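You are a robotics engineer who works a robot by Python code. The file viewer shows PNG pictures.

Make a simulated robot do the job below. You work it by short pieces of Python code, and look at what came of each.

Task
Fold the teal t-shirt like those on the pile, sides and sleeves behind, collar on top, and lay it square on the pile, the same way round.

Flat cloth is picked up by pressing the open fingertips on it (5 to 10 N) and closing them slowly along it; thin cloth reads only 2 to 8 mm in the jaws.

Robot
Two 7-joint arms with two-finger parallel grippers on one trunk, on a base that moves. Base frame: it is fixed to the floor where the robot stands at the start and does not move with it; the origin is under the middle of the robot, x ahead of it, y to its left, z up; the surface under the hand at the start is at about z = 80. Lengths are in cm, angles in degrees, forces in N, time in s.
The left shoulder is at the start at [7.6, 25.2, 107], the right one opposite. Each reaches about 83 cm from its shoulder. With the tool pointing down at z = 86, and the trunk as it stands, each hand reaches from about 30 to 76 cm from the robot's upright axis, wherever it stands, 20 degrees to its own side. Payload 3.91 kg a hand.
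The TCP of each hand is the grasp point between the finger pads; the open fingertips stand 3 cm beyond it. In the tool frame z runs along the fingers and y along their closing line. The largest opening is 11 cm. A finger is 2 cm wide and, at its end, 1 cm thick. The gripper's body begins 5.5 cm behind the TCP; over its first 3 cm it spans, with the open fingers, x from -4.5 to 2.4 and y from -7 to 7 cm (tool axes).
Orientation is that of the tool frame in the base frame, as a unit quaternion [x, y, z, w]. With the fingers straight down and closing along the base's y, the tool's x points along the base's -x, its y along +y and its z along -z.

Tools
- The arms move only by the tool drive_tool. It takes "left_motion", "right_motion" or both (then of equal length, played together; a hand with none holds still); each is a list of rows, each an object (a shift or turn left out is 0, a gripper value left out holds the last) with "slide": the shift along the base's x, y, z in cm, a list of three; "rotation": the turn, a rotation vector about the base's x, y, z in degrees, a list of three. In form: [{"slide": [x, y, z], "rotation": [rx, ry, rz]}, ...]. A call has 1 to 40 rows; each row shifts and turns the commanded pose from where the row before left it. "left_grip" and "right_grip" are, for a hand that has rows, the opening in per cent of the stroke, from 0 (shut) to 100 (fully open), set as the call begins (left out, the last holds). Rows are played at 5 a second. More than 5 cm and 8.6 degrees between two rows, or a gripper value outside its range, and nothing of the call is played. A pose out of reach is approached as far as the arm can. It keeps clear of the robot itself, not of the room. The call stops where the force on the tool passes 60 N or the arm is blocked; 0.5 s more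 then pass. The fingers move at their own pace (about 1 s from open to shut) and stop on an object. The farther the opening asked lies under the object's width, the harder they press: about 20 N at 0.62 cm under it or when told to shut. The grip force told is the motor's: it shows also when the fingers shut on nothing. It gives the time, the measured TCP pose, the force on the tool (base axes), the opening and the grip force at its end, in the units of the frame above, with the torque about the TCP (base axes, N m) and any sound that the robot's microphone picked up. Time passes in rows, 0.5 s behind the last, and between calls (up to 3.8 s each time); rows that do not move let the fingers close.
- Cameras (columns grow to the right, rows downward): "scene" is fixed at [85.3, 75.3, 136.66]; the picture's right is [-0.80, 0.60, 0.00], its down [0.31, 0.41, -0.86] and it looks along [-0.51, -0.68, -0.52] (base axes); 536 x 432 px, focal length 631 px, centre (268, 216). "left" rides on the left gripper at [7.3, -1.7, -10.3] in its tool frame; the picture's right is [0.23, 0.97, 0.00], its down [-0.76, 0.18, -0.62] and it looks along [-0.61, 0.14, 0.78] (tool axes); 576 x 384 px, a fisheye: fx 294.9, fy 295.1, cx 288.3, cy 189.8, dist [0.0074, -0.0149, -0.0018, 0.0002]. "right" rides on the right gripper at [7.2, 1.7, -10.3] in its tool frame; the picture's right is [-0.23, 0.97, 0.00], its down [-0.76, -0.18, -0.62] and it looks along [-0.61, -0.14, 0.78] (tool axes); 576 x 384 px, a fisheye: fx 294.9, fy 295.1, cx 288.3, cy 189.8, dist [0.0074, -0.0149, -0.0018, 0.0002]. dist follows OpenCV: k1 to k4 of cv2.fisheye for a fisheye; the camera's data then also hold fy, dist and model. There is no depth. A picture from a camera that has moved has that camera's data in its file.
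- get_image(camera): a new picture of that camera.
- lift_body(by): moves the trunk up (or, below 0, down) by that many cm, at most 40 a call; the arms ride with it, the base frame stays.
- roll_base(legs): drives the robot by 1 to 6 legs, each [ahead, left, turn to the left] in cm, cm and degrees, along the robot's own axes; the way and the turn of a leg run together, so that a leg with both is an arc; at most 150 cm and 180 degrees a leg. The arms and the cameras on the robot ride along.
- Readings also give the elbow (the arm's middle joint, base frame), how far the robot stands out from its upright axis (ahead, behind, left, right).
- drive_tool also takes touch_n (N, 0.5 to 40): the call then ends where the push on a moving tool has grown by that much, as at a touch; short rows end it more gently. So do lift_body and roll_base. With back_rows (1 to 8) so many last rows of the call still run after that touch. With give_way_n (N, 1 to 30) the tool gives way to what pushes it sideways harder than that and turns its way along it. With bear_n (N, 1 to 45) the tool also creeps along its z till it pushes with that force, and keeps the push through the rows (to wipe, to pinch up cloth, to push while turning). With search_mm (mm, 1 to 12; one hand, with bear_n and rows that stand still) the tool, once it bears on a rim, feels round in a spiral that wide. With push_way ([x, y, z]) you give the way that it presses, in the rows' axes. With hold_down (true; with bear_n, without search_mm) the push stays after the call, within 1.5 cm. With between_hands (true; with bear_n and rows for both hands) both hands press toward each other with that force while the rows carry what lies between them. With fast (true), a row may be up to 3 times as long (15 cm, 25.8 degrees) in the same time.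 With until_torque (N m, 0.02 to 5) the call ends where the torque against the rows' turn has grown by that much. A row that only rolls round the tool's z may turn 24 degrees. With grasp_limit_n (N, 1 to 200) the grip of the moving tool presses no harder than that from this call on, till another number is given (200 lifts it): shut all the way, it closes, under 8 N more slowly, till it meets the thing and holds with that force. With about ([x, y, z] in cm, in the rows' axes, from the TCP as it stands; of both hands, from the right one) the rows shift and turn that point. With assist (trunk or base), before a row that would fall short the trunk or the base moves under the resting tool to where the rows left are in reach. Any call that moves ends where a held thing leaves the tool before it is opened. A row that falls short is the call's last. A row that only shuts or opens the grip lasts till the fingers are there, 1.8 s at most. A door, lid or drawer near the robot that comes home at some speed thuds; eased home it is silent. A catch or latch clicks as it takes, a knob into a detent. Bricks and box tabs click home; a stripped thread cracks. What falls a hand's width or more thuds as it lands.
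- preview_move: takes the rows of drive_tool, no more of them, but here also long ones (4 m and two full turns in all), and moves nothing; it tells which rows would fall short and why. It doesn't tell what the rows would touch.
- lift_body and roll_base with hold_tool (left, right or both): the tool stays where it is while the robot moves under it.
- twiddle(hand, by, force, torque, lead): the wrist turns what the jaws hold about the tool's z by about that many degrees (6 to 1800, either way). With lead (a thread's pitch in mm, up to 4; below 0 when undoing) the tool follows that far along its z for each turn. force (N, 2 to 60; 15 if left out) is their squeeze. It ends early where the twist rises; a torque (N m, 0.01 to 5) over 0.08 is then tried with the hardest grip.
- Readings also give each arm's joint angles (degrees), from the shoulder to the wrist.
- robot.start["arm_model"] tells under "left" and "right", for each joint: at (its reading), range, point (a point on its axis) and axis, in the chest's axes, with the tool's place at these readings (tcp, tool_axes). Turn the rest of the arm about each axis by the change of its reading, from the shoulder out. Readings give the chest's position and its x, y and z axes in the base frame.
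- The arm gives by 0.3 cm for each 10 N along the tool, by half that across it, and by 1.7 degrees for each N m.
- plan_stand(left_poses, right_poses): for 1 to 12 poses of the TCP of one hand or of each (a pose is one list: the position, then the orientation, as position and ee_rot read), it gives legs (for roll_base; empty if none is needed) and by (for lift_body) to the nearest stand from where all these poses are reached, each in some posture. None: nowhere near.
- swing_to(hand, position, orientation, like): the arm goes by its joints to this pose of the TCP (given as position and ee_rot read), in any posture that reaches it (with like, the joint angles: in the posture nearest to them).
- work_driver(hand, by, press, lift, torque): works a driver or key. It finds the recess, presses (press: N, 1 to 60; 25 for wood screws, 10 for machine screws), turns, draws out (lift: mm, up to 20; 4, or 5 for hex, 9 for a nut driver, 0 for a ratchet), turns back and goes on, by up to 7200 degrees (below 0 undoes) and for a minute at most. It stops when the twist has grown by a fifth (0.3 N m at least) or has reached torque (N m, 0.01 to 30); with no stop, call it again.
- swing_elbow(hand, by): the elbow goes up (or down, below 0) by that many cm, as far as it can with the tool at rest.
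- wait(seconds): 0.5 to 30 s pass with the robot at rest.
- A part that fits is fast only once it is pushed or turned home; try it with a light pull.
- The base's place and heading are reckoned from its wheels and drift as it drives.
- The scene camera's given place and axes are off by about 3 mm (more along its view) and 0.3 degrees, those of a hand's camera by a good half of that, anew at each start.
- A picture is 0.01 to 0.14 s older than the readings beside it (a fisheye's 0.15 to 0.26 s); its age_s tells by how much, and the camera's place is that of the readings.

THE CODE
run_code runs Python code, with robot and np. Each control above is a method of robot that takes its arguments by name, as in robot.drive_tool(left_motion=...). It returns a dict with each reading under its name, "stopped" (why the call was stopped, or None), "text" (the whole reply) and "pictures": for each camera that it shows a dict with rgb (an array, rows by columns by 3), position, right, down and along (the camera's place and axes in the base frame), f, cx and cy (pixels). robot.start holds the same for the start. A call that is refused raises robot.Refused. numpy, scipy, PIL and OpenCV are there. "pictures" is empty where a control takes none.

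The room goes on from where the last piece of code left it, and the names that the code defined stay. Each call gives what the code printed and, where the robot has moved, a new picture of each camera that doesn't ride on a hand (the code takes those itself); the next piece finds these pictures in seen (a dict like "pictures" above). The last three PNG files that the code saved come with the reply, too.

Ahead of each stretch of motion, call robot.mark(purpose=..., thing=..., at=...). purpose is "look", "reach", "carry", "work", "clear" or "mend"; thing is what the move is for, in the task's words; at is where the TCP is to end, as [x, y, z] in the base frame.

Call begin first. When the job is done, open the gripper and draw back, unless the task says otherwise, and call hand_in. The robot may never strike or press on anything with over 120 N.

Request:
begin()

```text
The code runs in /workdir/runs/start0.
t: 0.0
left_position: [42.02, 42.65, 107.15]
left_ee_rot: [0.001, 1.0, 0.004, 0.003]
left_wrist_force: [0.0, 0.0, 0.0]
left_wrist_torque: [0.0, 0.0, 0.0]
left_grip_width: 11.0
left_grasp_force: 0.1
left_joint angles: [17.5, 115.1, 31.0, 107.0, 117.2, -96.1, 28.4]
left_elbow: [13.9, 54.7, 121.4]
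right_position: [43.17, 0.15, 111.98]
right_ee_rot: [0.001, 1.0, -0.001, -0.004]
right_wrist_force: [0.0, 0.0, 0.0]
right_wrist_torque: [0.0, 0.0, 0.0]
right_grip_width: 11.0
right_grasp_force: 0.0
right_joint angles: [153.8, 11.8, -87.6, 88.7, 122.0, -99.1, 80.3]
right_elbow: [35.7, -29.11, 124.68]
trunk travel left (down, up): [-33.3, 18.1]
robot x, y, heading: [0.26, -0.18, 0.0]
stands out: [48.0, 31.0, 63.0, 35.0]
chest position: [5.87, 0.0, 108.04]
chest axes: [[0.8501, 0.0, -0.5266], [0.0, 1.0, 0.0], [0.5266, 0.0, 0.8501]]
at 0 s; pictures: scene
```

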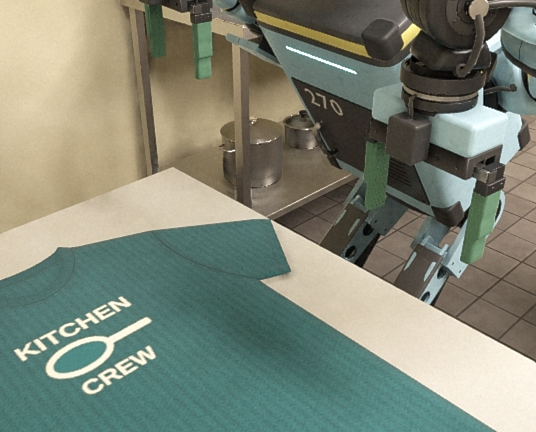

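```python
from PIL import Image
import json
print(robot.start.keys())
P={}
for c in ['scene','left','right']:
    r=robot.get_image(camera=c)
    p=r['pictures'][c]
    P[c]=p
    print(c,{k:v for k,v in p.items() if k!='rgb'})
    im=Image.fromarray(p['rgb']); im=im.resize((im.width*2,im.height*2),Image.LANCZOS); im.save(f'{c}.png')
print(robot.start['arm_model'])
print([m for m in dir(robot) if not m.startswith('_')])
```

```text
dict_keys(['stopped', 'text', 't', 'left_position', 'left_ee_rot', 'left_wrist_force', 'left_wrist_torque', 'left_grip_width', 'left_grasp_force', 'left_joint angles', 'left_elbow', 'right_position', 'right_ee_rot', 'right_wrist_force', 'right_wrist_torque', 'right_grip_width', 'right_grasp_force', 'right_joint angles', 'right_elbow', 'trunk travel left (down, up)', 'robot x, y, heading', 'stands out', 'chest position', 'chest axes', 'pictures', 'arm_model'])
scene {'position': array([ 85.3 ,  75.3 , 136.66]), 'right': array([-0.7987,  0.6017,  0.    ]), 'down': array([ 0.3113,  0.4132, -0.8558]), 'along': array([-0.5149, -0.6835, -0.5174]), 'f': 631.0, 'cx': 268.0, 'cy': 216.0, 'age_s': 0.07}
left {'position': array([ 34.59,  40.89, 117.44]), 'right': array([-0.2281,  0.9736,  0.0044]), 'down': array([0.7572, 0.1746, 0.6295]), 'along': array([ 0.612,  0.147, -0.777]), 'f': 294.9, 'cx': 288.3, 'cy': 189.8, 'fy': 295.1, 'dist': array([ 0.0074, -0.0149, -0.0018,  0.0002]), 'model': 'fisheye', 'age_s': 0.223}
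right {'position': array([ 35.99,   1.92, 122.45]), 'right': array([ 0.226 ,  0.9741, -0.004 ]), 'down': array([ 0.7675, -0.1755,  0.6167]), 'along': array([ 0.5999, -0.1424, -0.7872]), 'f': 294.9, 'cx': 288.3, 'cy': 189.8, 'fy': 295.1, 'dist': array([ 0.0074, -0.0149, -0.0018,  0.0002]), 'model': 'fisheye', 'age_s': 0.178}
{'left': {'at': [17.46, 115.08, 31.05, 107.03, 117.25, -96.14, 28.36], 'range': [[-66.0, 170.0], [-23.0, 147.0], [-147.0, 147.0], [2.0, 144.0], [-164.0, 164.0], [-115.0, 115.0], [-172.0, 172.0]], 'point': [[2.0, 18.2, 0.0], [2.0, 25.2, 0.0], [0.73, 34.24, 4.04], [-0.2, 54.69, 15.57], [6.76, 52.43, 22.78], [21.06, 42.52, 34.34], [23.99, 42.56, 29.69]], 'axis': [[0.0, -1.0, 0.0], [0.9539, 0.0, 0.3], [0.1272, -0.9057, -0.4044], [0.7248, 0.3632, -0.5855], [-0.6847, 0.4743, -0.5533], [-0.4001, -0.8792, -0.2586], [-0.5324, -0.0067, 0.8465]], 'slides': [False, False, False, False, False, False, False], 'tcp': [31.18, 42.65, 18.26], 'tool_axes': [[-0.8465, 0.0015, -0.5324], [-0.0023, 1.0, 0.0065], [0.5324, 0.0067, -0.8465]]}, 'right': {'at': [153.78, 11.77, -87.64, 88.73, 121.97, -99.06, 80.28], 'range': [[-66.0, 170.0], [-23.0, 147.0], [-147.0, 147.0], [2.0, 144.0], [-164.0, 164.0], [-115.0, 115.0], [-172.0, 172.0]], 'point': [[2.0, -18.2, 0.0], [2.0, -25.2, 0.0], [6.32, -27.24, 8.77], [16.55, -29.05, 29.83], [18.46, -20.16, 34.62], [19.77, 0.17, 39.22], [22.62, 0.17, 34.52]], 'axis': [[0.0, -1.0, 0.0], [0.8971, 0.0, -0.4418], [0.4325, -0.2039, 0.8783], [-0.9001, -0.0403, 0.4339], [0.0626, 0.9734, 0.2204], [0.8424, -0.17, 0.5114], [0.5187, -0.0016, -0.855]], 'slides': [False, False, False, False, False, False, False], 'tcp': [29.62, 0.14, 22.98], 'tool_axes': [[-0.855, 0.0011, -0.5187], [0.0018, 1.0, -0.0008], [0.5187, -0.0016, -0.855]]}}
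['Refused', 'start']
at 0 s; pictures: scene.png, left.png, right.png
```

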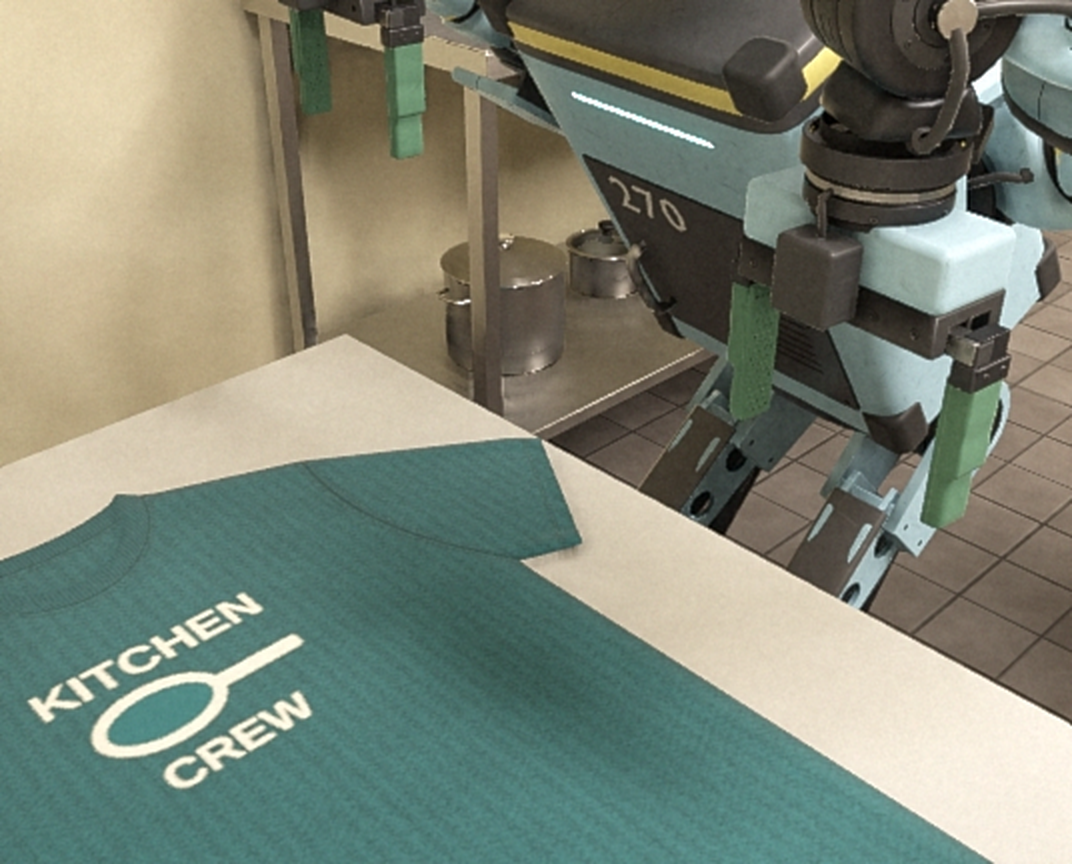

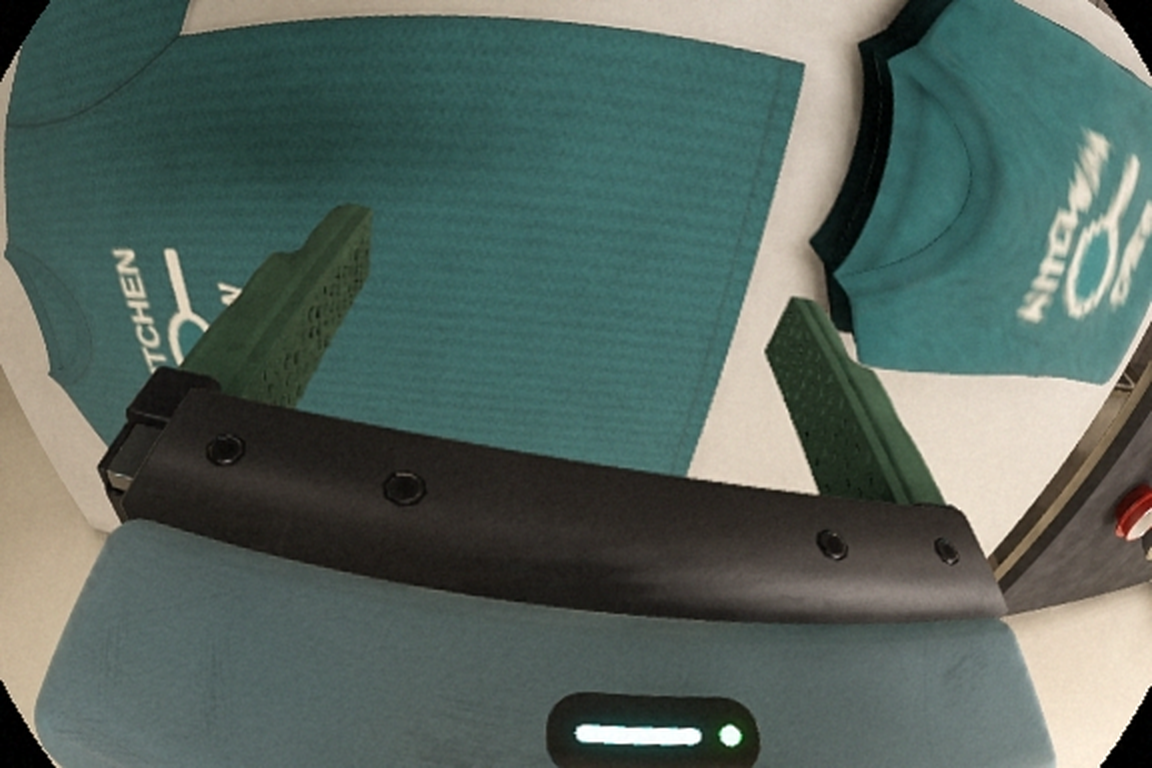

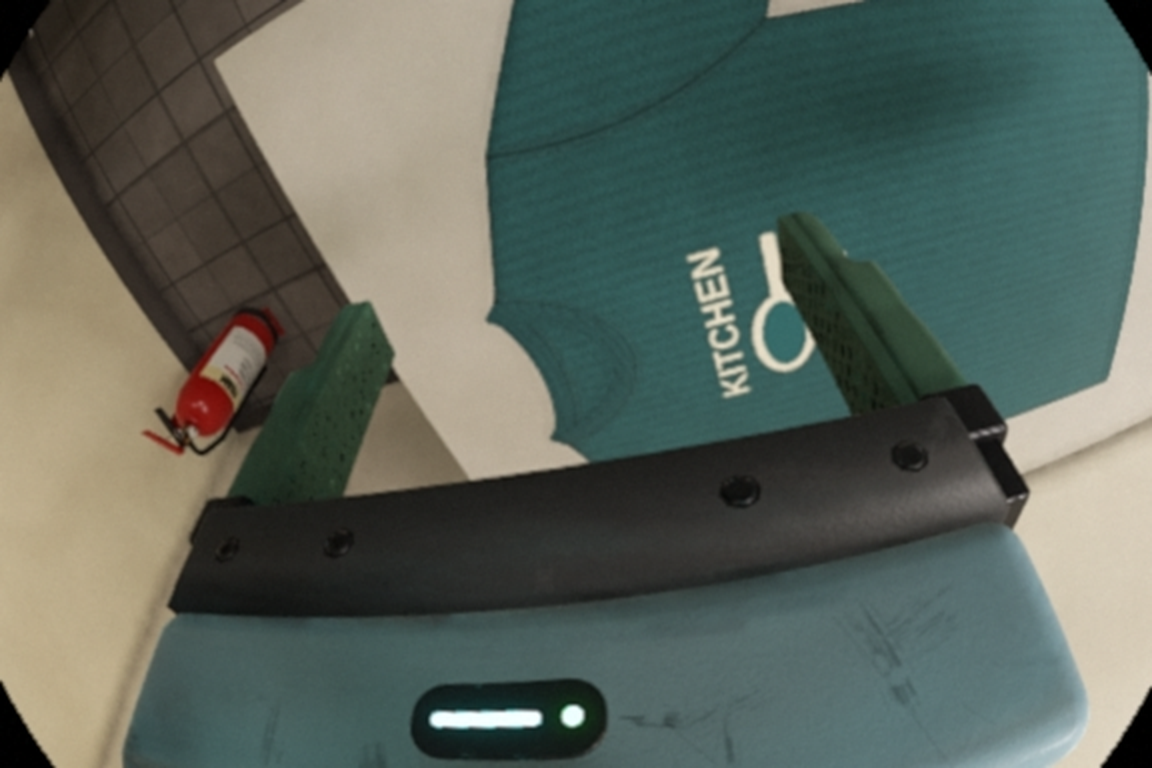

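```python
import cv2
def proj(p,X):
    X=np.asarray(X,float); d=X-np.array(p['position'])
    x=d@np.array(p['right']); y=d@np.array(p['down']); z=d@np.array(p['along'])
    if p.get('model')=='fisheye':
        r=np.hypot(x,y)+1e-9; th=np.arctan2(r,z); k=p['dist']
        td=th*(1+k[0]*th**2+k[1]*th**4+k[2]*th**6+k[3]*th**8)
        u=p['cx']+p['f']*td*x/r; v=p['cy']+p['fy']*td*y/r
        u=np.where(th<1.45,u,-1e3)
        return u,v
    return np.where(z>0,p['cx']+p['f']*x/z,-1e3),p['cy']+p['f']*y/z
def ray(p,u,v):
    if p.get('model')=='fisheye':
        a=(u-p['cx'])/p['f']; b=(v-p['cy'])/p['fy']; td=np.hypot(a,b)+1e-12; k=p['dist']; th=td
        for _ in range(20): th=td/(1+k[0]*th**2+k[1]*th**4+k[2]*th**6+k[3]*th**8)
        d=np.array([np.sin(th)*a/td,np.sin(th)*b/td,np.cos(th)])
    else: d=np.array([(u-p['cx'])/p['f'],(v-p['cy'])/p['f'],1])
    d=d[0]*np.array(p['right'])+d[1]*np.array(p['down'])+d[2]*np.array(p['along'])
    return d/np.linalg.norm(d)
def hit(p,u,v,z=80):
    d=ray(p,u,v); o=np.array(p['position']); return o+d*(z-o[2])/d[2]
def tri(obs):
    A=np.zeros((3,3));b=np.zeros(3)
    for p,u,v in obs:
        d=ray(p,u,v);M=np.eye(3)-np.outer(d,d);A+=M;b+=M@np.array(p['position'])
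    X=np.linalg.solve(A,b)
    return X,[float(np.linalg.norm(np.cross(X-np.array(p['position']),ray(p,u,v)))) for p,u,v in obs]
def ortho(p,z=80,xr=(15,115),yr=(-40,110),s=8,grid=10,name=None):
    # picture: up = +x, left = +y
    xs=xr[1]-(np.arange(int((xr[1]-xr[0])*s))+.5)/s; ys=yr[1]-(np.arange(int((yr[1]-yr[0])*s))+.5)/s
    X,Y=np.meshgrid(xs,ys,indexing='ij'); W=np.stack([X,Y,np.full_like(X,z)],-1)
    u,v=proj(p,W)
    im=cv2.remap(np.ascontiguousarray(p['rgb']),u.astype(np.float32),v.astype(np.float32),cv2.INTER_CUBIC)
    if grid:
        ov=im.copy()
        for x in range(int(np.ceil(xr[0]/grid))*grid,int(xr[1])+1,grid):
            r=int((xr[1]-x)*s); cv2.line(ov,(0,r),(im.shape[1],r),(255,255,0),1)
        for y in range(int(np.ceil(yr[0]/grid))*grid,int(yr[1])+1,grid):
            c=int((yr[1]-y)*s); cv2.line(ov,(c,0),(c,im.shape[0]),(255,255,0),1)
        im=cv2.addWeighted(im,.7,ov,.3,0)
        for x in range(int(np.ceil(xr[0]/grid))*grid,int(xr[1])+1,grid):
            r=int((xr[1]-x)*s); cv2.putText(im,str(x),(2,r-2),0,.45,(255,0,0),1)
        for y in range(int(np.ceil(yr[0]/grid))*grid,int(yr[1])+1,grid):
            c=int((yr[1]-y)*s); cv2.putText(im,str(y),(c+2,12),0,.45,(255,0,0),1)
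    if name: Image.fromarray(im).save(name)
    return im
for c in P: ortho(P[c],name=f'o_{c}.png')
print(tri([(P['scene'],122/2,494/2),(P['right'],487/2,319/2),(P['left'],5/2,255/2)]))
print(tri([(P['scene'],522/2,561/2),(P['right'],768/2,17/2),(P['left'],181/2,36/2)]))
print(tri([(P['scene'],347/2,335/2),(P['right'],215/2,62/2)]))
print(tri([(P['scene'],305/2,461/2),(P['right'],487/2,157/2)]))
```

```text
(array([ 61.03777758, -11.99134423,  79.70714216]), [0.21884306319551813, 0.5688951589263921, 0.39521674328317724])
(array([40.52669157, 14.42802651, 79.73463834]), [0.17896045916228406, 0.3460943584939187, 0.19555970833955674])
(array([ 31.92053129, -26.6337506 ,  79.31475658]), [0.3014977867790139, 0.30149778677901684])
(array([46.82195714, -7.69534982, 79.6707215 ]), [0.20611497535551823, 0.20611497535550619])
at 0 s; pictures: o_scene.png, o_left.png, o_right.png
```

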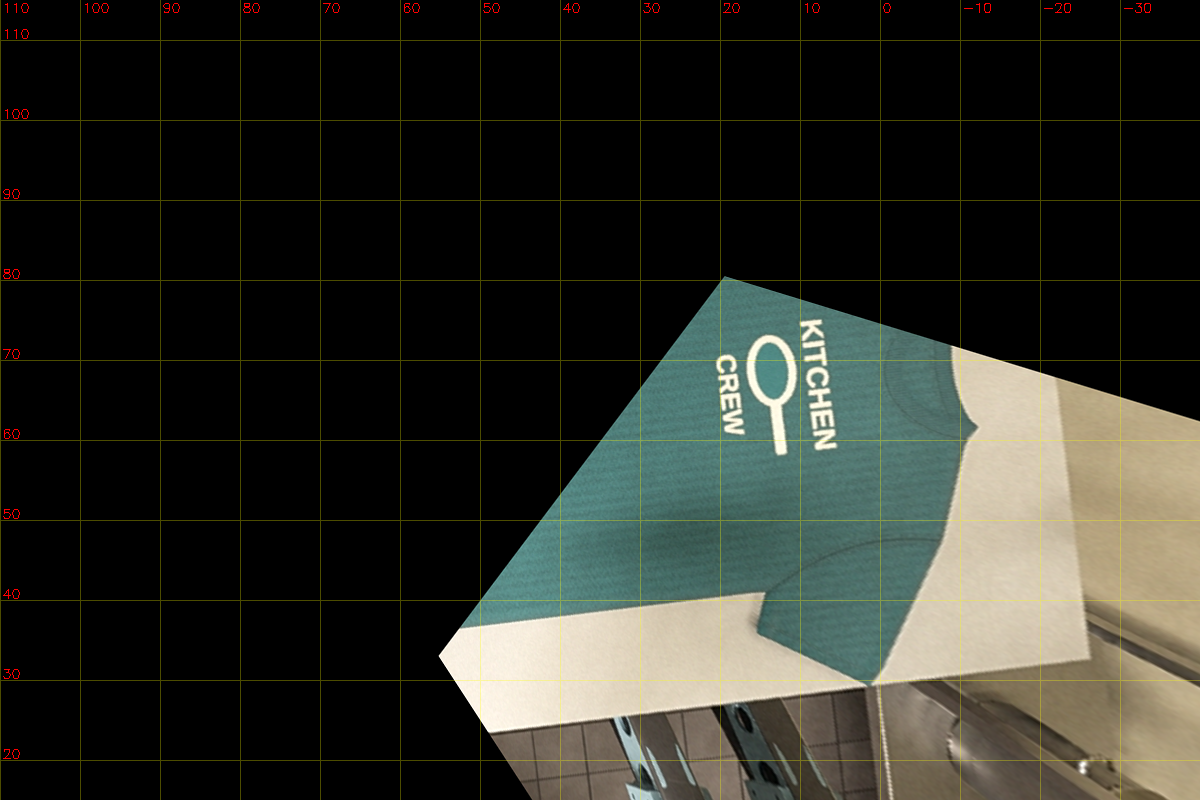

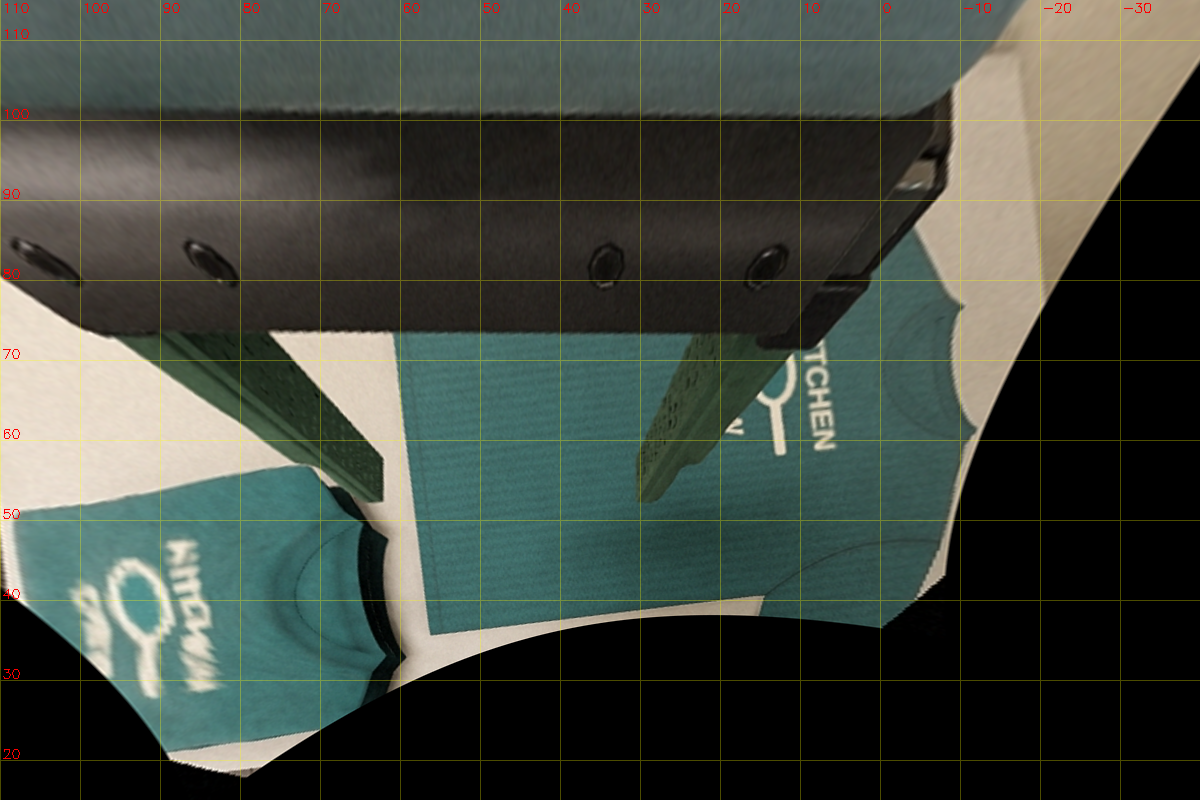

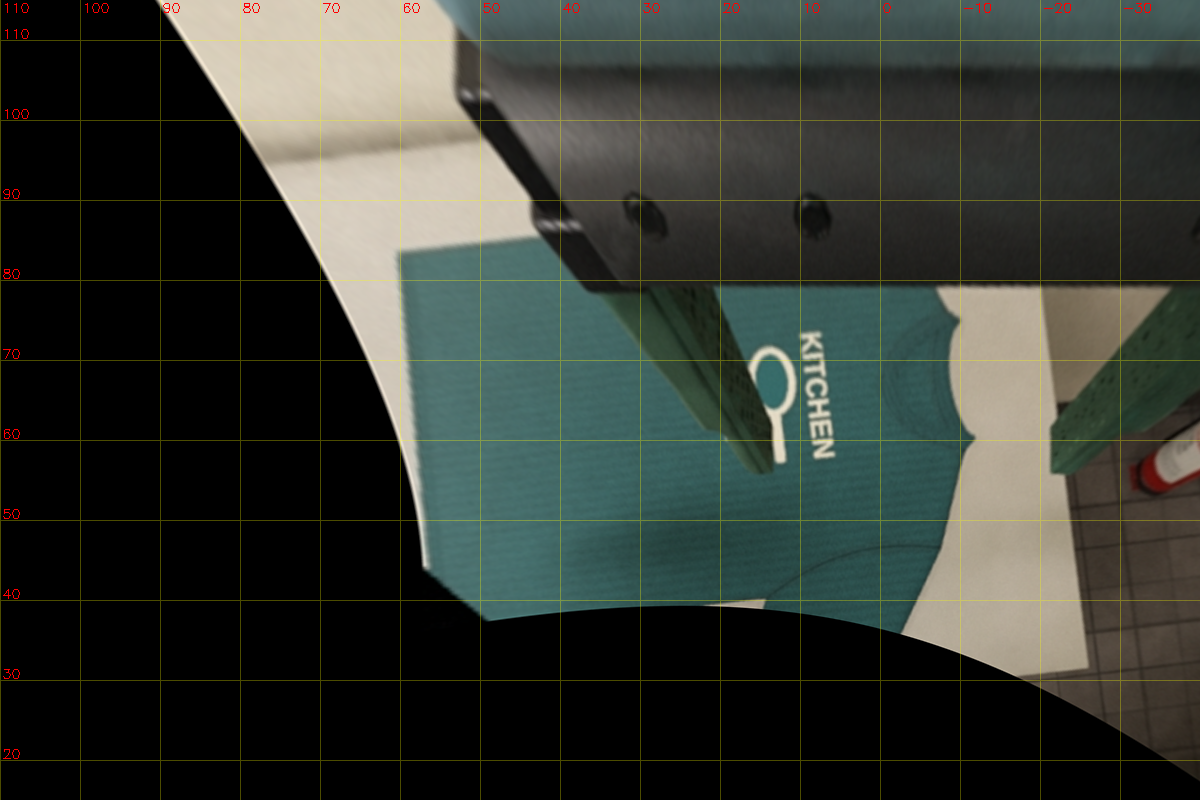

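```python
def snap(c,n=4):
    ims=[]
    for i in range(n):
        p=robot.get_image(camera=c)['pictures'][c]; ims.append(p['rgb'].astype(float))
    p=dict(p); p['rgb']=np.clip(np.mean(ims,0),0,255).astype(np.uint8); return p
P0={c:snap(c,6) for c in ['scene','left','right']}
def crop(p,u0,v0,u1,v1,k,name,gamma=1):
    a=p['rgb'][v0:v1,u0:u1]; a=(255*(a/255.)**gamma).astype(np.uint8)
    Image.fromarray(a).resize(((u1-u0)*k,(v1-v0)*k),Image.BICUBIC).save(name)
crop(P0['left'],380,0,576,220,5,'a.png',0.6)
ortho(P0['left'],z=85,xr=(15,65),yr=(52,108),s=18,grid=5,name='b.png')
ortho(P0['scene'],z=79.7,xr=(25,82),yr=(-18,40),s=18,grid=5,name='c.png')
```

```text
at 0 s; pictures: a.png, b.png, c.png
```

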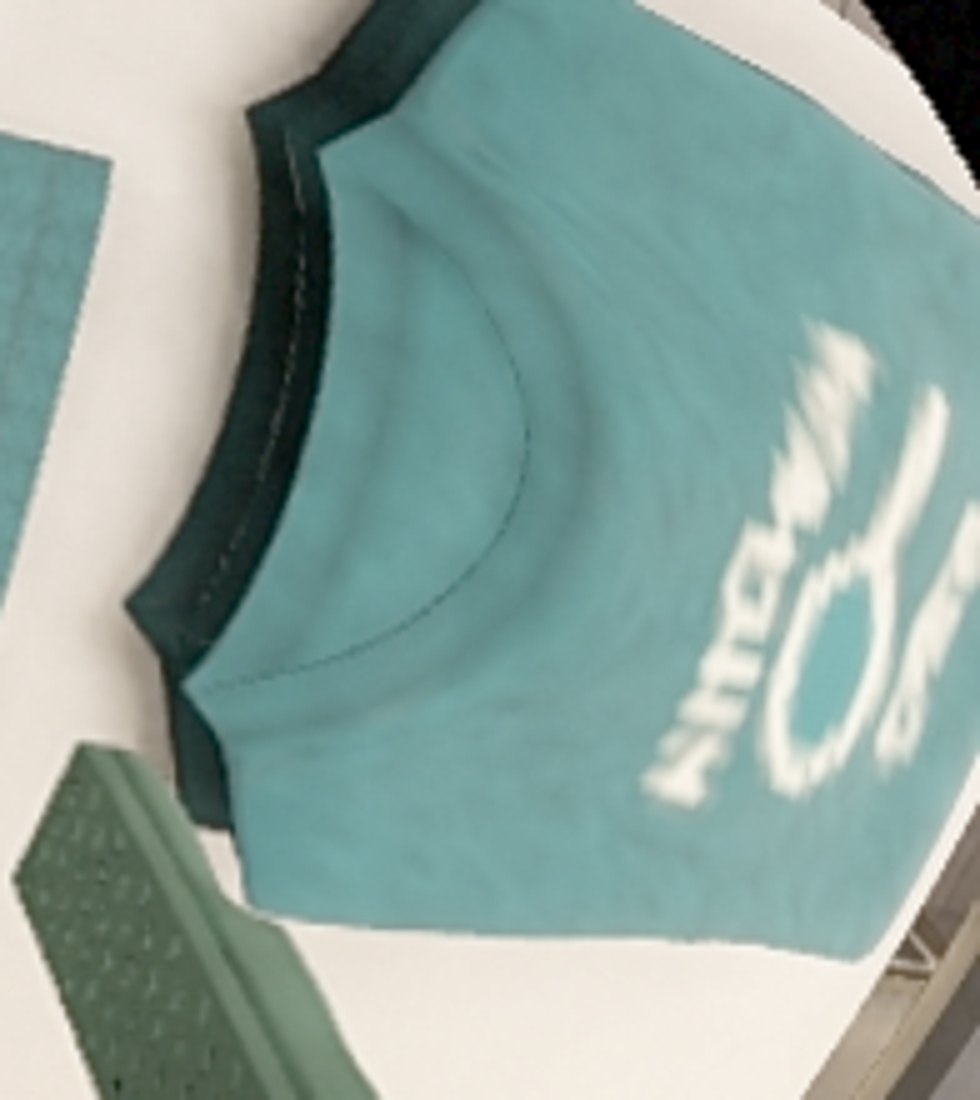

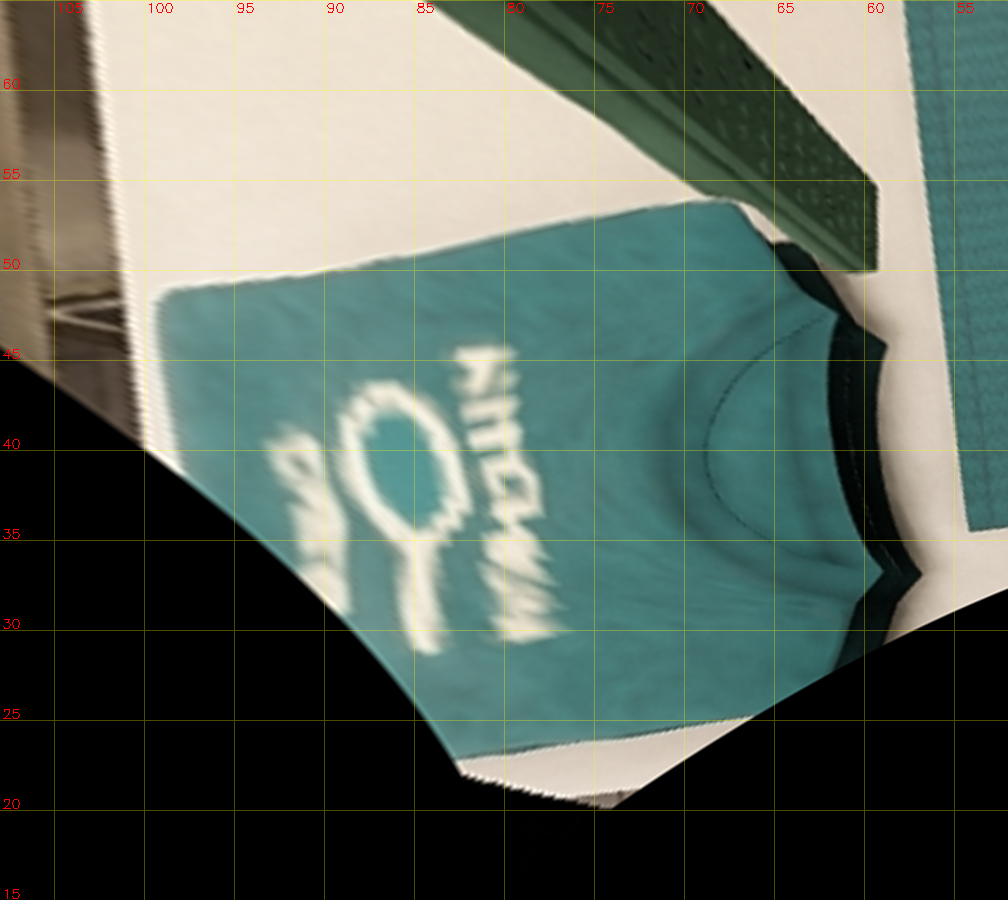

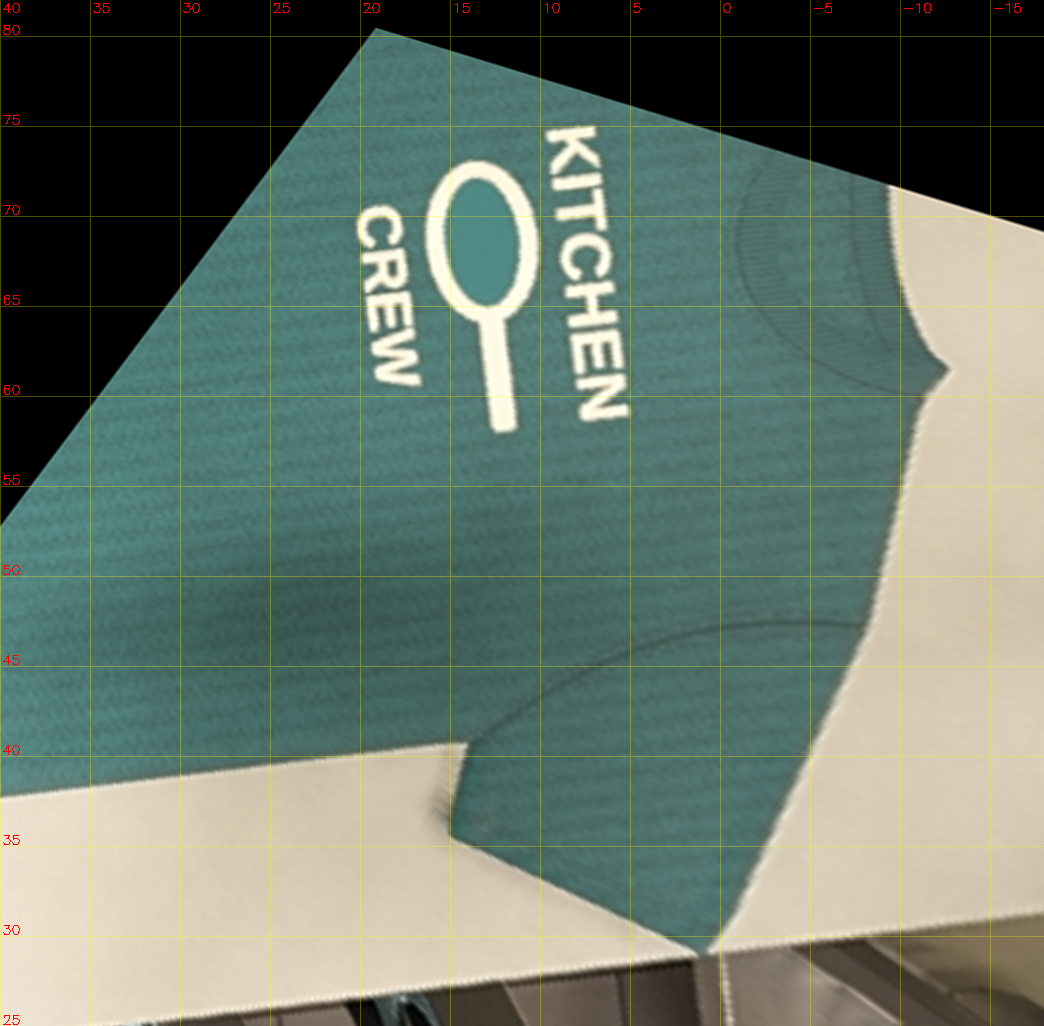

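```python
import time
from scipy.spatial.transform import Rotation as Rot, Slerp
np.set_printoptions(precision=2,suppress=True,linewidth=160)
Z=79.7
pts={'hemN_L':hit(P0['left'],805/2,64/2,Z),'hemF_R':hit(P0['right'],1109/2,378/2,Z),
'armpit_L':hit(P0['left'],181/2,36/2,Z),'armpit_S':hit(P0['scene'],522/2,561/2,Z),'armpit_R':hit(P0['right'],768/2,17/2,Z),
'neckN_S':hit(P0['scene'],120/2,494/2,Z),'neckN_L':hit(P0['left'],5/2,255/2,Z),'neckN_R':hit(P0['right'],487/2,319/2,Z),
'neckF_L':hit(P0['left'],49/2,375/2,Z),'neckF_R':hit(P0['right'],551/2,439/2,Z),
'slv_tip':hit(P0['scene'],541/2,438/2,Z),'slv_low':hit(P0['scene'],582/2,542/2,Z),'side_S':hit(P0['scene'],988/2,862/2,Z),
'hem_mid_L':hit(P0['left'],690/2,474/2,Z),'tab_c':hit(P0['scene'],347/2,335/2,Z),'tab_e':hit(P0['scene'],1071/2,724/2,Z),'shoulder':hit(P0['scene'],305/2,461/2,Z)}
A=np.radians(6.7); V=np.array([np.cos(A),np.sin(A),0]); U=np.array([-np.sin(A),np.cos(A),0])
for k,x in pts.items(): print(k,x,'v,u=',round(x@V,1),round(x@U,1))
R0=Rot.from_matrix(np.diag([-1.,1,-1]))
def ori(yaw,tiltU=0,tiltV=0):
    return Rot.from_rotvec(V*np.radians(tiltV))*Rot.from_rotvec(U*np.radians(tiltU))*Rot.from_euler('z',yaw+np.degrees(A),degrees=True)*R0
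def W(v,u,z): return V*v+U*u+np.array([0,0,z])
def pose(v,u,z,r): return list(map(float,W(v,u,z)))+list(map(float,r.as_quat()))
L=[pose(53,49,82.7,ori(-90)),pose(68,49,108,ori(-90)),pose(36,49,84,ori(-90,-35)),pose(64,49,82.7,ori(-90)),pose(40,49,108,ori(-90)),pose(64,49,84,ori(-90,20))]
Rr=[pose(53,-14,82.7,ori(90)),pose(68,-14,108,ori(90)),pose(36,-14,84,ori(90,-35)),pose(64,-14,82.7,ori(90)),pose(40,-14,108,ori(90)),pose(64,-14,84,ori(90,20))]
print(ori(-90,-35).apply([0,0,1]))
print(robot.plan_stand(left_poses=L,right_poses=Rr)['text'])
print(ray(P0['left'],570,257), ray(P0['left'],497,285))
import shutil; print(shutil.which('gcc'),shutil.which('cc'))
```

```text
hemN_L [35.63 56.38 79.7 ] v,u= 42.0 51.8
hemF_R [83.65 61.31 79.7 ] v,u= 90.2 51.1
armpit_L [40.73 14.43 79.7 ] v,u= 42.1 9.6
armpit_S [40.64 14.29 79.7 ] v,u= 42.0 9.4
armpit_R [40.19 14.51 79.7 ] v,u= 41.6 9.7
neckN_S [ 61.24 -12.42  79.7 ] v,u= 59.4 -19.5
neckN_L [ 61.51 -12.17  79.7 ] v,u= 59.7 -19.3
neckN_R [ 60.39 -11.84  79.7 ] v,u= 58.6 -18.8
neckF_L [ 77.16 -10.67  79.7 ] v,u= 75.4 -19.6
neckF_R [ 75.37 -10.03  79.7 ] v,u= 73.7 -18.8
slv_tip [28.87  1.12 79.7 ] v,u= 28.8 -2.3
slv_low [35.57 15.11 79.7 ] v,u= 37.1 10.9
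side_S [36.37 52.26 79.7 ] v,u= 42.2 47.7
hem_mid_L [73.31 61.44 79.7 ] v,u= 80.0 52.5
tab_c [ 32.43 -26.28  79.7 ] v,u= 29.1 -29.9
tab_e [23.08 48.8  79.7 ] v,u= 28.6 45.8
shoulder [46.95 -7.86 79.7 ] v,u= 45.7 -13.3
[ 0.57  0.07 -0.82]
legs: None
by: None
[ 0.3   0.91 -0.3 ] [ 0.51  0.78 -0.37]
None None
at 0 s; pictures: scene
```

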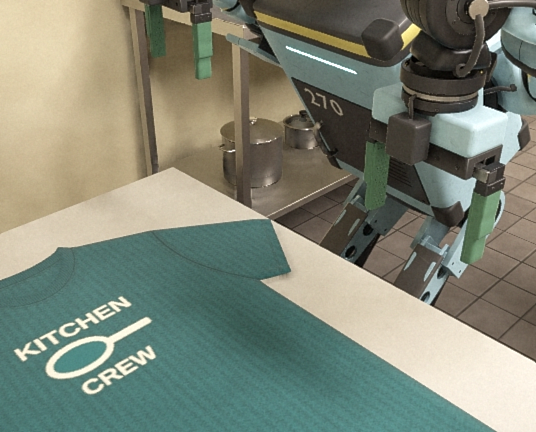

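```python
from scipy.optimize import least_squares
AM=robot.start['arm_model']
def fk(h,q,full=False):
    m=AM[h]; Rm=np.eye(3); t=np.zeros(3); P_=[]
    for i in range(7):
        a=np.array(m['axis'][i]); a=a/np.linalg.norm(a); p=np.array(m['point'][i])
        P_.append(Rm@p+t)
        Ri=Rot.from_rotvec(a*np.radians(q[i]-m['at'][i])).as_matrix()
        t=Rm@(p-Ri@p)+t; Rm=Rm@Ri
    T=Rm@np.array(m['tcp'])+t; Ro=Rm@np.array(m['tool_axes']).T
    return (T,Ro,P_) if full else (T,Ro)
CH0=np.array(robot.start['chest position']); CA0=np.array(robot.start['chest axes']).T
for h in ['left','right']:
    T,Ro,PP=fk(h,AM[h]['at'],True); print(CH0+CA0@T,CA0@Ro,[CH0+CA0@p for p in PP])
def chest(bv,bu,head=6.7):
    Rz=Rot.from_euler('z',head,degrees=True).as_matrix()
    return W(bv,bu,0)+Rz@(CH0-np.array([.26,-.18,0])),Rz@CA0
def ik(h,pos,r,ch,q0):
    cp,ca=ch; Tt=ca.T@(np.array(pos)-cp); Rt=ca.T@r.as_matrix()
    rg=np.array(AM[h]['range']); q0=np.clip(q0,rg[:,0]+3.1,rg[:,1]-3.1)
    def f(q):
        T,Ro=fk(h,q); return np.r_[T-Tt,30*Rot.from_matrix(Ro@Rt.T).as_rotvec(),0.003*(q-q0)]
    s=least_squares(f,q0,bounds=(rg[:,0]+3,rg[:,1]-3),max_nfev=60)
    T,Ro,PP=fk(h,s.x,True)
    return s.x,np.linalg.norm(s.fun[:6]),cp+ca@PP[3]
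def chain(h,poses,ch,q=None):
    q=np.array(AM[h]['at']) if q is None else q
    for p in poses:
        q,e,el=ik(h,p[:3],Rot.from_quat(p[3:]),ch,q); print(h,np.round([p[:3]@V,p[:3]@U,p[2]],0),np.round(q),'err %.2f'%e,np.round(el))
    return q
for bv in [0,5]:
    print(bv); ch=chest(bv,18)
    chain('left',[np.array(x) for x in L],ch); chain('right',[np.array(x) for x in Rr],ch)
for i in range(6):
    print(i,robot.plan_stand(left_poses=[L[i]],right_poses=[Rr[i]])['text'].replace('\n',' '))
```

```text
[ 41.99  42.65 107.14] [[-1.    0.    0.01]
 [ 0.    1.    0.01]
 [-0.01  0.01 -1.  ]] [array([  7.57,  18.2 , 106.99]), array([  7.57,  25.2 , 106.99]), array([  8.62,  34.24, 111.09]), array([ 13.9 ,  54.69, 121.38]), array([ 23.61,  52.43, 123.85]), array([ 41.86,  42.52, 126.14]), array([ 41.9 ,  42.56, 120.65])]
[ 43.15   0.14 111.98] [[-1.    0.   -0.01]
 [ 0.    1.   -0.  ]
 [ 0.01 -0.   -1.  ]] [array([  7.57, -18.2 , 106.99]), array([  7.57, -25.2 , 106.99]), array([ 15.86, -27.24, 112.17]), array([ 35.65, -29.05, 124.68]), array([ 39.79, -20.16, 127.75]), array([ 43.33,   0.17, 130.97]), array([ 43.28,   0.17, 125.47])]
0
left [53. 49. 83.] [-32. 136.  43.  99. 106. -61. -48.] err 0.00 [ 23.  68. 116.]
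left [ 68.  49. 108.] [ -40.  144.   90.   60.   97. -102.  -65.] err 5.27 [ 27.  64. 116.]
left [36. 49. 84.] [-60.  97.  72. 141.  46. -62. -21.] err 6.52 [  5.  77. 106.]
left [64. 49. 83.] [-63. 143.  89.  65.  88. -85. -62.] err 0.01 [ 28.  65. 105.]
left [ 40.  49. 108.] [ -35.  117.  100.  117.  115. -112.  -31.] err 0.00 [ 15.  74. 114.]
left [64. 49. 84.] [-63. 144.  90.  60.  96. -99. -65.] err 4.84 [ 29.  64. 105.]
right [ 53. -14.  83.] [ 129.   54. -109.   98.   93.  -76.  -47.] err 0.00 [ 33. -29. 109.]
right [ 68. -14. 108.] [ 142.   14. -101.   16.  101. -107.  -88.] err 0.05 [ 40.  -7. 118.]
right [ 36. -14.  84.] [ 116.   87. -104.  141.   47.  -60.  -25.] err 6.11 [ 17. -38. 106.]
right [ 64. -14.  83.] [116.  38. -89.  64.  87. -86. -63.] err 0.01 [ 38. -21. 104.]
right [ 40. -14. 108.] [ 146.   65.  -82.  116.  114. -112.  -33.] err 0.00 [ 26. -33. 114.]
right [ 64. -14.  84.] [ 119.   18.  -97.   26.   99. -104.  -83.] err 0.02 [ 41. -10. 105.]
5
left [53. 49. 83.] [-27. 131.  39. 111. 101. -59. -41.] err 0.00 [ 25.  71. 117.]
left [ 68.  49. 108.] [ -38.  144.   90.   62.   99. -106.  -62.] err 1.47 [ 32.  65. 117.]
left [36. 49. 84.] [-51.  89.  59. 141.  48. -55. -29.] err 10.48 [  6.  78. 106.]
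left [64. 49. 83.] [-55. 135.  76.  82.  94. -78. -53.] err 0.00 [ 30.  69. 108.]
left [ 40.  49. 108.] [ -24.  112.   92.  126.  121. -109.  -27.] err 0.00 [ 16.  76. 116.]
left [64. 49. 84.] [ -63.  144.   90.   63.   97. -102.  -62.] err 0.86 [ 34.  65. 105.]
right [ 53. -14.  83.] [ 131.   60. -111.  110.   90.  -76.  -41.] err 0.00 [ 35. -31. 109.]
right [ 68. -14. 108.] [ 146.   33. -100.   55.  105. -104.  -68.] err 0.00 [ 42. -18. 119.]
right [ 36. -14.  84.] [ 111.   95. -103.  141.   50.  -51.  -33.] err 9.92 [ 17. -39. 106.]
right [ 64. -14.  83.] [118.  47. -93.  82.  88. -84. -55.] err 0.00 [ 40. -25. 105.]
right [ 40. -14. 108.] [ 150.   70.  -82.  125.  120. -112.  -28.] err 0.00 [ 29. -34. 114.]
right [ 64. -14.  84.] [ 121.   35.  -98.   58.  102. -100.  -66.] err 0.00 [ 44. -18. 106.]
0 legs: [] by: 0.0
1 legs: [[15.0, 15.0, 0.0]] by: 0.0
2 legs: [] by: 10.0
3 legs: [[7.5, 7.5, 0.0]] by: 0.0
4 legs: [] by: 0.0
5 legs: [[15.0, 7.5, 0.0]] by: 0.0
at 0 s; pictures: scene
```

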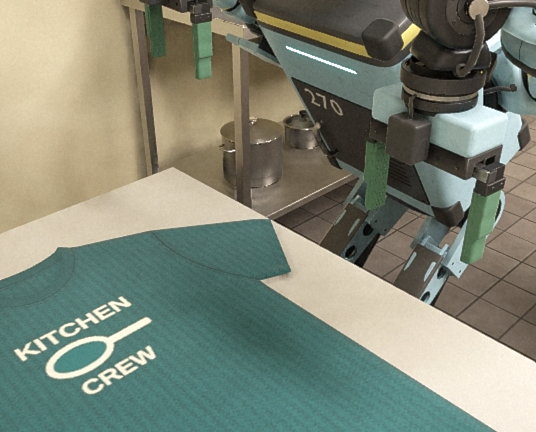

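```python
from scipy.interpolate import PchipInterpolator
S=dict(robot.start)
def upd(r):
    for k,v in r.items():
        if k not in('pictures',): S[k]=v
    return r
def cur(h): return np.array(S[h+'_position'],float),Rot.from_quat(S[h+'_ee_rot'])
def vu(p): return np.array([p@V,p@U,p[2]])
def show(r):
    upd(r); print('t',r.get('t'),'stopped:',r.get('stopped'))
    for h in ['left','right']:
        if h+'_position' in r:
            p,q=cur(h); print(h,'vuz',vu(p),'zaxis',q.apply([0,0,1]),'F',r[h+'_wrist_force'],'w',r[h+'_grip_width'],'g',r[h+'_grasp_force'],'q',r.get(h+'_joint angles'))
def dense(wps,n=400):
    ps=np.array([w[0] for w in wps]); k=np.arange(len(wps)); t=np.linspace(0,len(wps)-1,n)
    return t,ps
def plan(paths,step=3.0,ang=6.5,ease=True,n=None):
    """paths: {hand:[(pos,rot),...]} with the same count of waypoints, first = start. Returns {hand:rows}"""
    hs=list(paths); m=len(paths[hs[0]])
    seg=np.array([max(max(np.linalg.norm(paths[h][i+1][0]-paths[h][i][0])/step,np.degrees((paths[h][i+1][1]*paths[h][i][1].inv()).magnitude())/ang) for h in hs) for i in range(m-1)])+1e-3
    T=np.r_[0,np.cumsum(seg)]
    N=n or int(np.ceil(T[-1]+(2 if ease else 0)))
    while True:
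        w=np.ones(N)
        if ease and N>=5: w[0]=w[-1]=.35; w[1]=w[-2]=.7
        t=np.clip(np.r_[0,np.cumsum(w)]/w.sum()*T[-1],0,T[-1]); out={}; ok=True
        for h in hs:
            ps=PchipInterpolator(T,np.array([x[0] for x in paths[h]]))(t)
            rs=Slerp(T,Rot.concatenate([x[1] for x in paths[h]]))(t)
            rows=[{'slide':[float(a) for a in ps[i+1]-ps[i]],'rotation':[float(a) for a in np.degrees((rs[i+1]*rs[i].inv()).as_rotvec())]} for i in range(N)]
            if max(np.linalg.norm(r['slide']) for r in rows)>4.9 or max(np.linalg.norm(r['rotation']) for r in rows)>8.5: ok=False
            out[h+'_motion']=rows
        if ok: return out
        N+=1
def tip(v,u,h,r,zt=None):
    return (W(v,u,(Z if zt is None else zt)+h)-r.apply([0,0,3.]),r)
def still(n): return [{'slide':[0,0,0]} for _ in range(n)]
UL,UR=49.4,-13.0
prof=[(53.3,6,0),(53.3,0,0),(57,7,8),(64,19,22),(69.5,26.5,30),(67.5,22.5,30),(58.5,16,30),(49.5,9,32),(45,5.5,33),(42,2.8,35),(40.5,1.3,35)]
paths={'left':[cur('left')]+[tip(v,UL,h,ori(-90,-t)) for v,h,t in prof],'right':[cur('right')]+[tip(v,UR,h,ori(90,-t)) for v,h,t in prof]}
m=plan(paths,step=4,ang=8); print(len(m['left_motion']))
print(robot.preview_move(**m)['text'])
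for h in paths: chain(h,[np.r_[p,r.as_quat()] for p,r in paths[h][1:]],(CH0,CA0))
def hity(p,u,v,y):
    d=ray(p,u,v);o=p['position'];return o+d*(y-o[1])/d[1]
for (u_,v_,y_) in [(320,245,-8),(395,283,8),(345,195,-8),(420,228,8),(447,225,12),(335,165,-12),(380,183,0)]: print(hity(P0['scene'],u_,v_,y_))
```

```text
34
every row is in reach
left [53. 49. 89.] [ -8. 108.  27.  89. 104. -77. -76.] err 0.00 [ 17.  56. 114.]
left [53. 49. 83.] [-17. 109.  27.  89. 104. -67. -76.] err 0.00 [ 18.  56. 113.]
left [57. 49. 90.] [ -9. 109.  29.  88. 103. -70. -76.] err 0.00 [ 18.  56. 114.]
left [ 63.  49. 101.] [ -5. 115.  36.  79. 106. -69. -79.] err 0.00 [ 19.  55. 118.]
left [ 68.  49. 109.] [ -9. 123.  42.  65. 111. -67. -85.] err 0.00 [ 22.  52. 120.]
left [ 66.  49. 105.] [ -6. 117.  39.  75. 106. -63. -80.] err 0.00 [ 20.  54. 119.]
left [57. 49. 98.] [  1.  93.  42. 101.  84. -72. -70.] err 0.00 [ 11.  58. 109.]
left [48. 49. 91.] [ -6.  68.  53. 120.  70. -79. -71.] err 0.00 [ 3. 57. 98.]
left [43. 49. 88.] [-11.  57.  56. 127.  66. -78. -75.] err 0.00 [-2. 54. 94.]
left [40. 49. 85.] [-15.  48.  56. 131.  63. -74. -80.] err 0.00 [-6. 52. 92.]
left [39. 49. 83.] [-16.  44.  56. 132.  62. -73. -82.] err 0.00 [-8. 50. 91.]
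right [ 53. -13.  89.] [ 130.   20. -100.   88.   98.  -83.  -30.] err 0.00 [ 40. -34. 111.]
right [ 53. -13.  83.] [ 125.   19. -103.   87.   93.  -78.  -30.] err 0.00 [ 40. -33. 108.]
right [ 57. -13.  90.] [ 131.   19. -101.   86.   92.  -79.  -30.] err 0.00 [ 40. -33. 112.]
right [ 63. -13. 101.] [140.  16. -97.  76.  90. -79. -36.] err 0.00 [ 39. -31. 117.]
right [ 68. -13. 109.] [144.  10. -95.  60.  89. -78. -45.] err 0.00 [ 39. -28. 119.]
right [ 66. -13. 105.] [142.  14. -97.  72.  86. -75. -37.] err 0.00 [ 39. -30. 118.]
right [ 57. -13.  98.] [ 140.   24. -100.  101.   78.  -75.  -17.] err 0.00 [ 38. -36. 117.]
right [ 48. -13.  91.] [ 136.   29. -104.  123.   64.  -77.    3.] err 0.00 [ 37. -39. 114.]
right [ 43. -13.  88.] [ 132.   29. -107.  132.   55.  -81.   13.] err 0.00 [ 38. -39. 111.]
right [ 40. -13.  85.] [ 128.   28. -110.  138.   47.  -85.   20.] err 0.00 [ 38. -38. 109.]
right [ 39. -13.  83.] [ 126.   27. -112.  140.   43.  -87.   23.] err 0.00 [ 39. -38. 108.]
[ 8.57 -8.   61.24]
[ 1.9   8.   57.71]
[ 2.15 -8.   71.37]
[-3.64  8.   68.98]
[-6.73 12.   70.53]
[  1.76 -12.    76.74]
[ 0.61  0.   77.18]
at 0 s; pictures: scene
```

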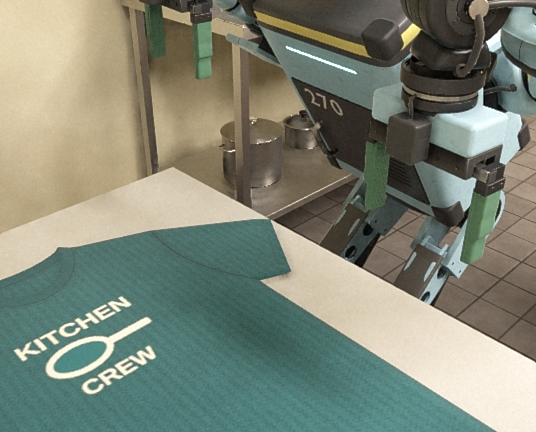

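```python
robot.mark(purpose='reach',thing='teal t-shirt, near side fold line at shoulder and hem',at=[float(a) for a in W(53.3,UR,82.7)])
paths={'left':[cur('left'),tip(53.3,UL,7,ori(-90))],'right':[cur('right'),tip(53.3,UR,7,ori(90))]}
m=plan(paths,step=3.5,ang=7.5)
show(robot.drive_tool(**m,left_grip=45,right_grip=45))
def look(k=2,n=3,cams=('left','right'),gamma=.8):
    D={c:snap(c,n) for c in cams}
    for c in cams:
        a=(255*(D[c]['rgb']/255.)**gamma).astype(np.uint8)
        Image.fromarray(a).resize((a.shape[1]*k,a.shape[0]*k),Image.BICUBIC).save(c+'.png')
    return D
P1=look()
```

```text
t 3.5 stopped: None
left vuz [53.28 49.34 89.7 ] zaxis [-0.01 -0.   -1.  ] F [-0.5, -0.2, -0.3] w 4.91 g 0.1 q [-7.6, 107.9, 28.2, 89.2, 104.3, -78.3, -75.6]
right vuz [ 53.28 -12.98  89.67] zaxis [-0.01 -0.   -1.  ] F [-0.1, 0.3, 0.2] w 4.96 g 0.1 q [126.4, 20.0, -93.8, 87.3, 94.7, -88.1, -29.5]
at 4 s; pictures: scene, left.png, right.png
```

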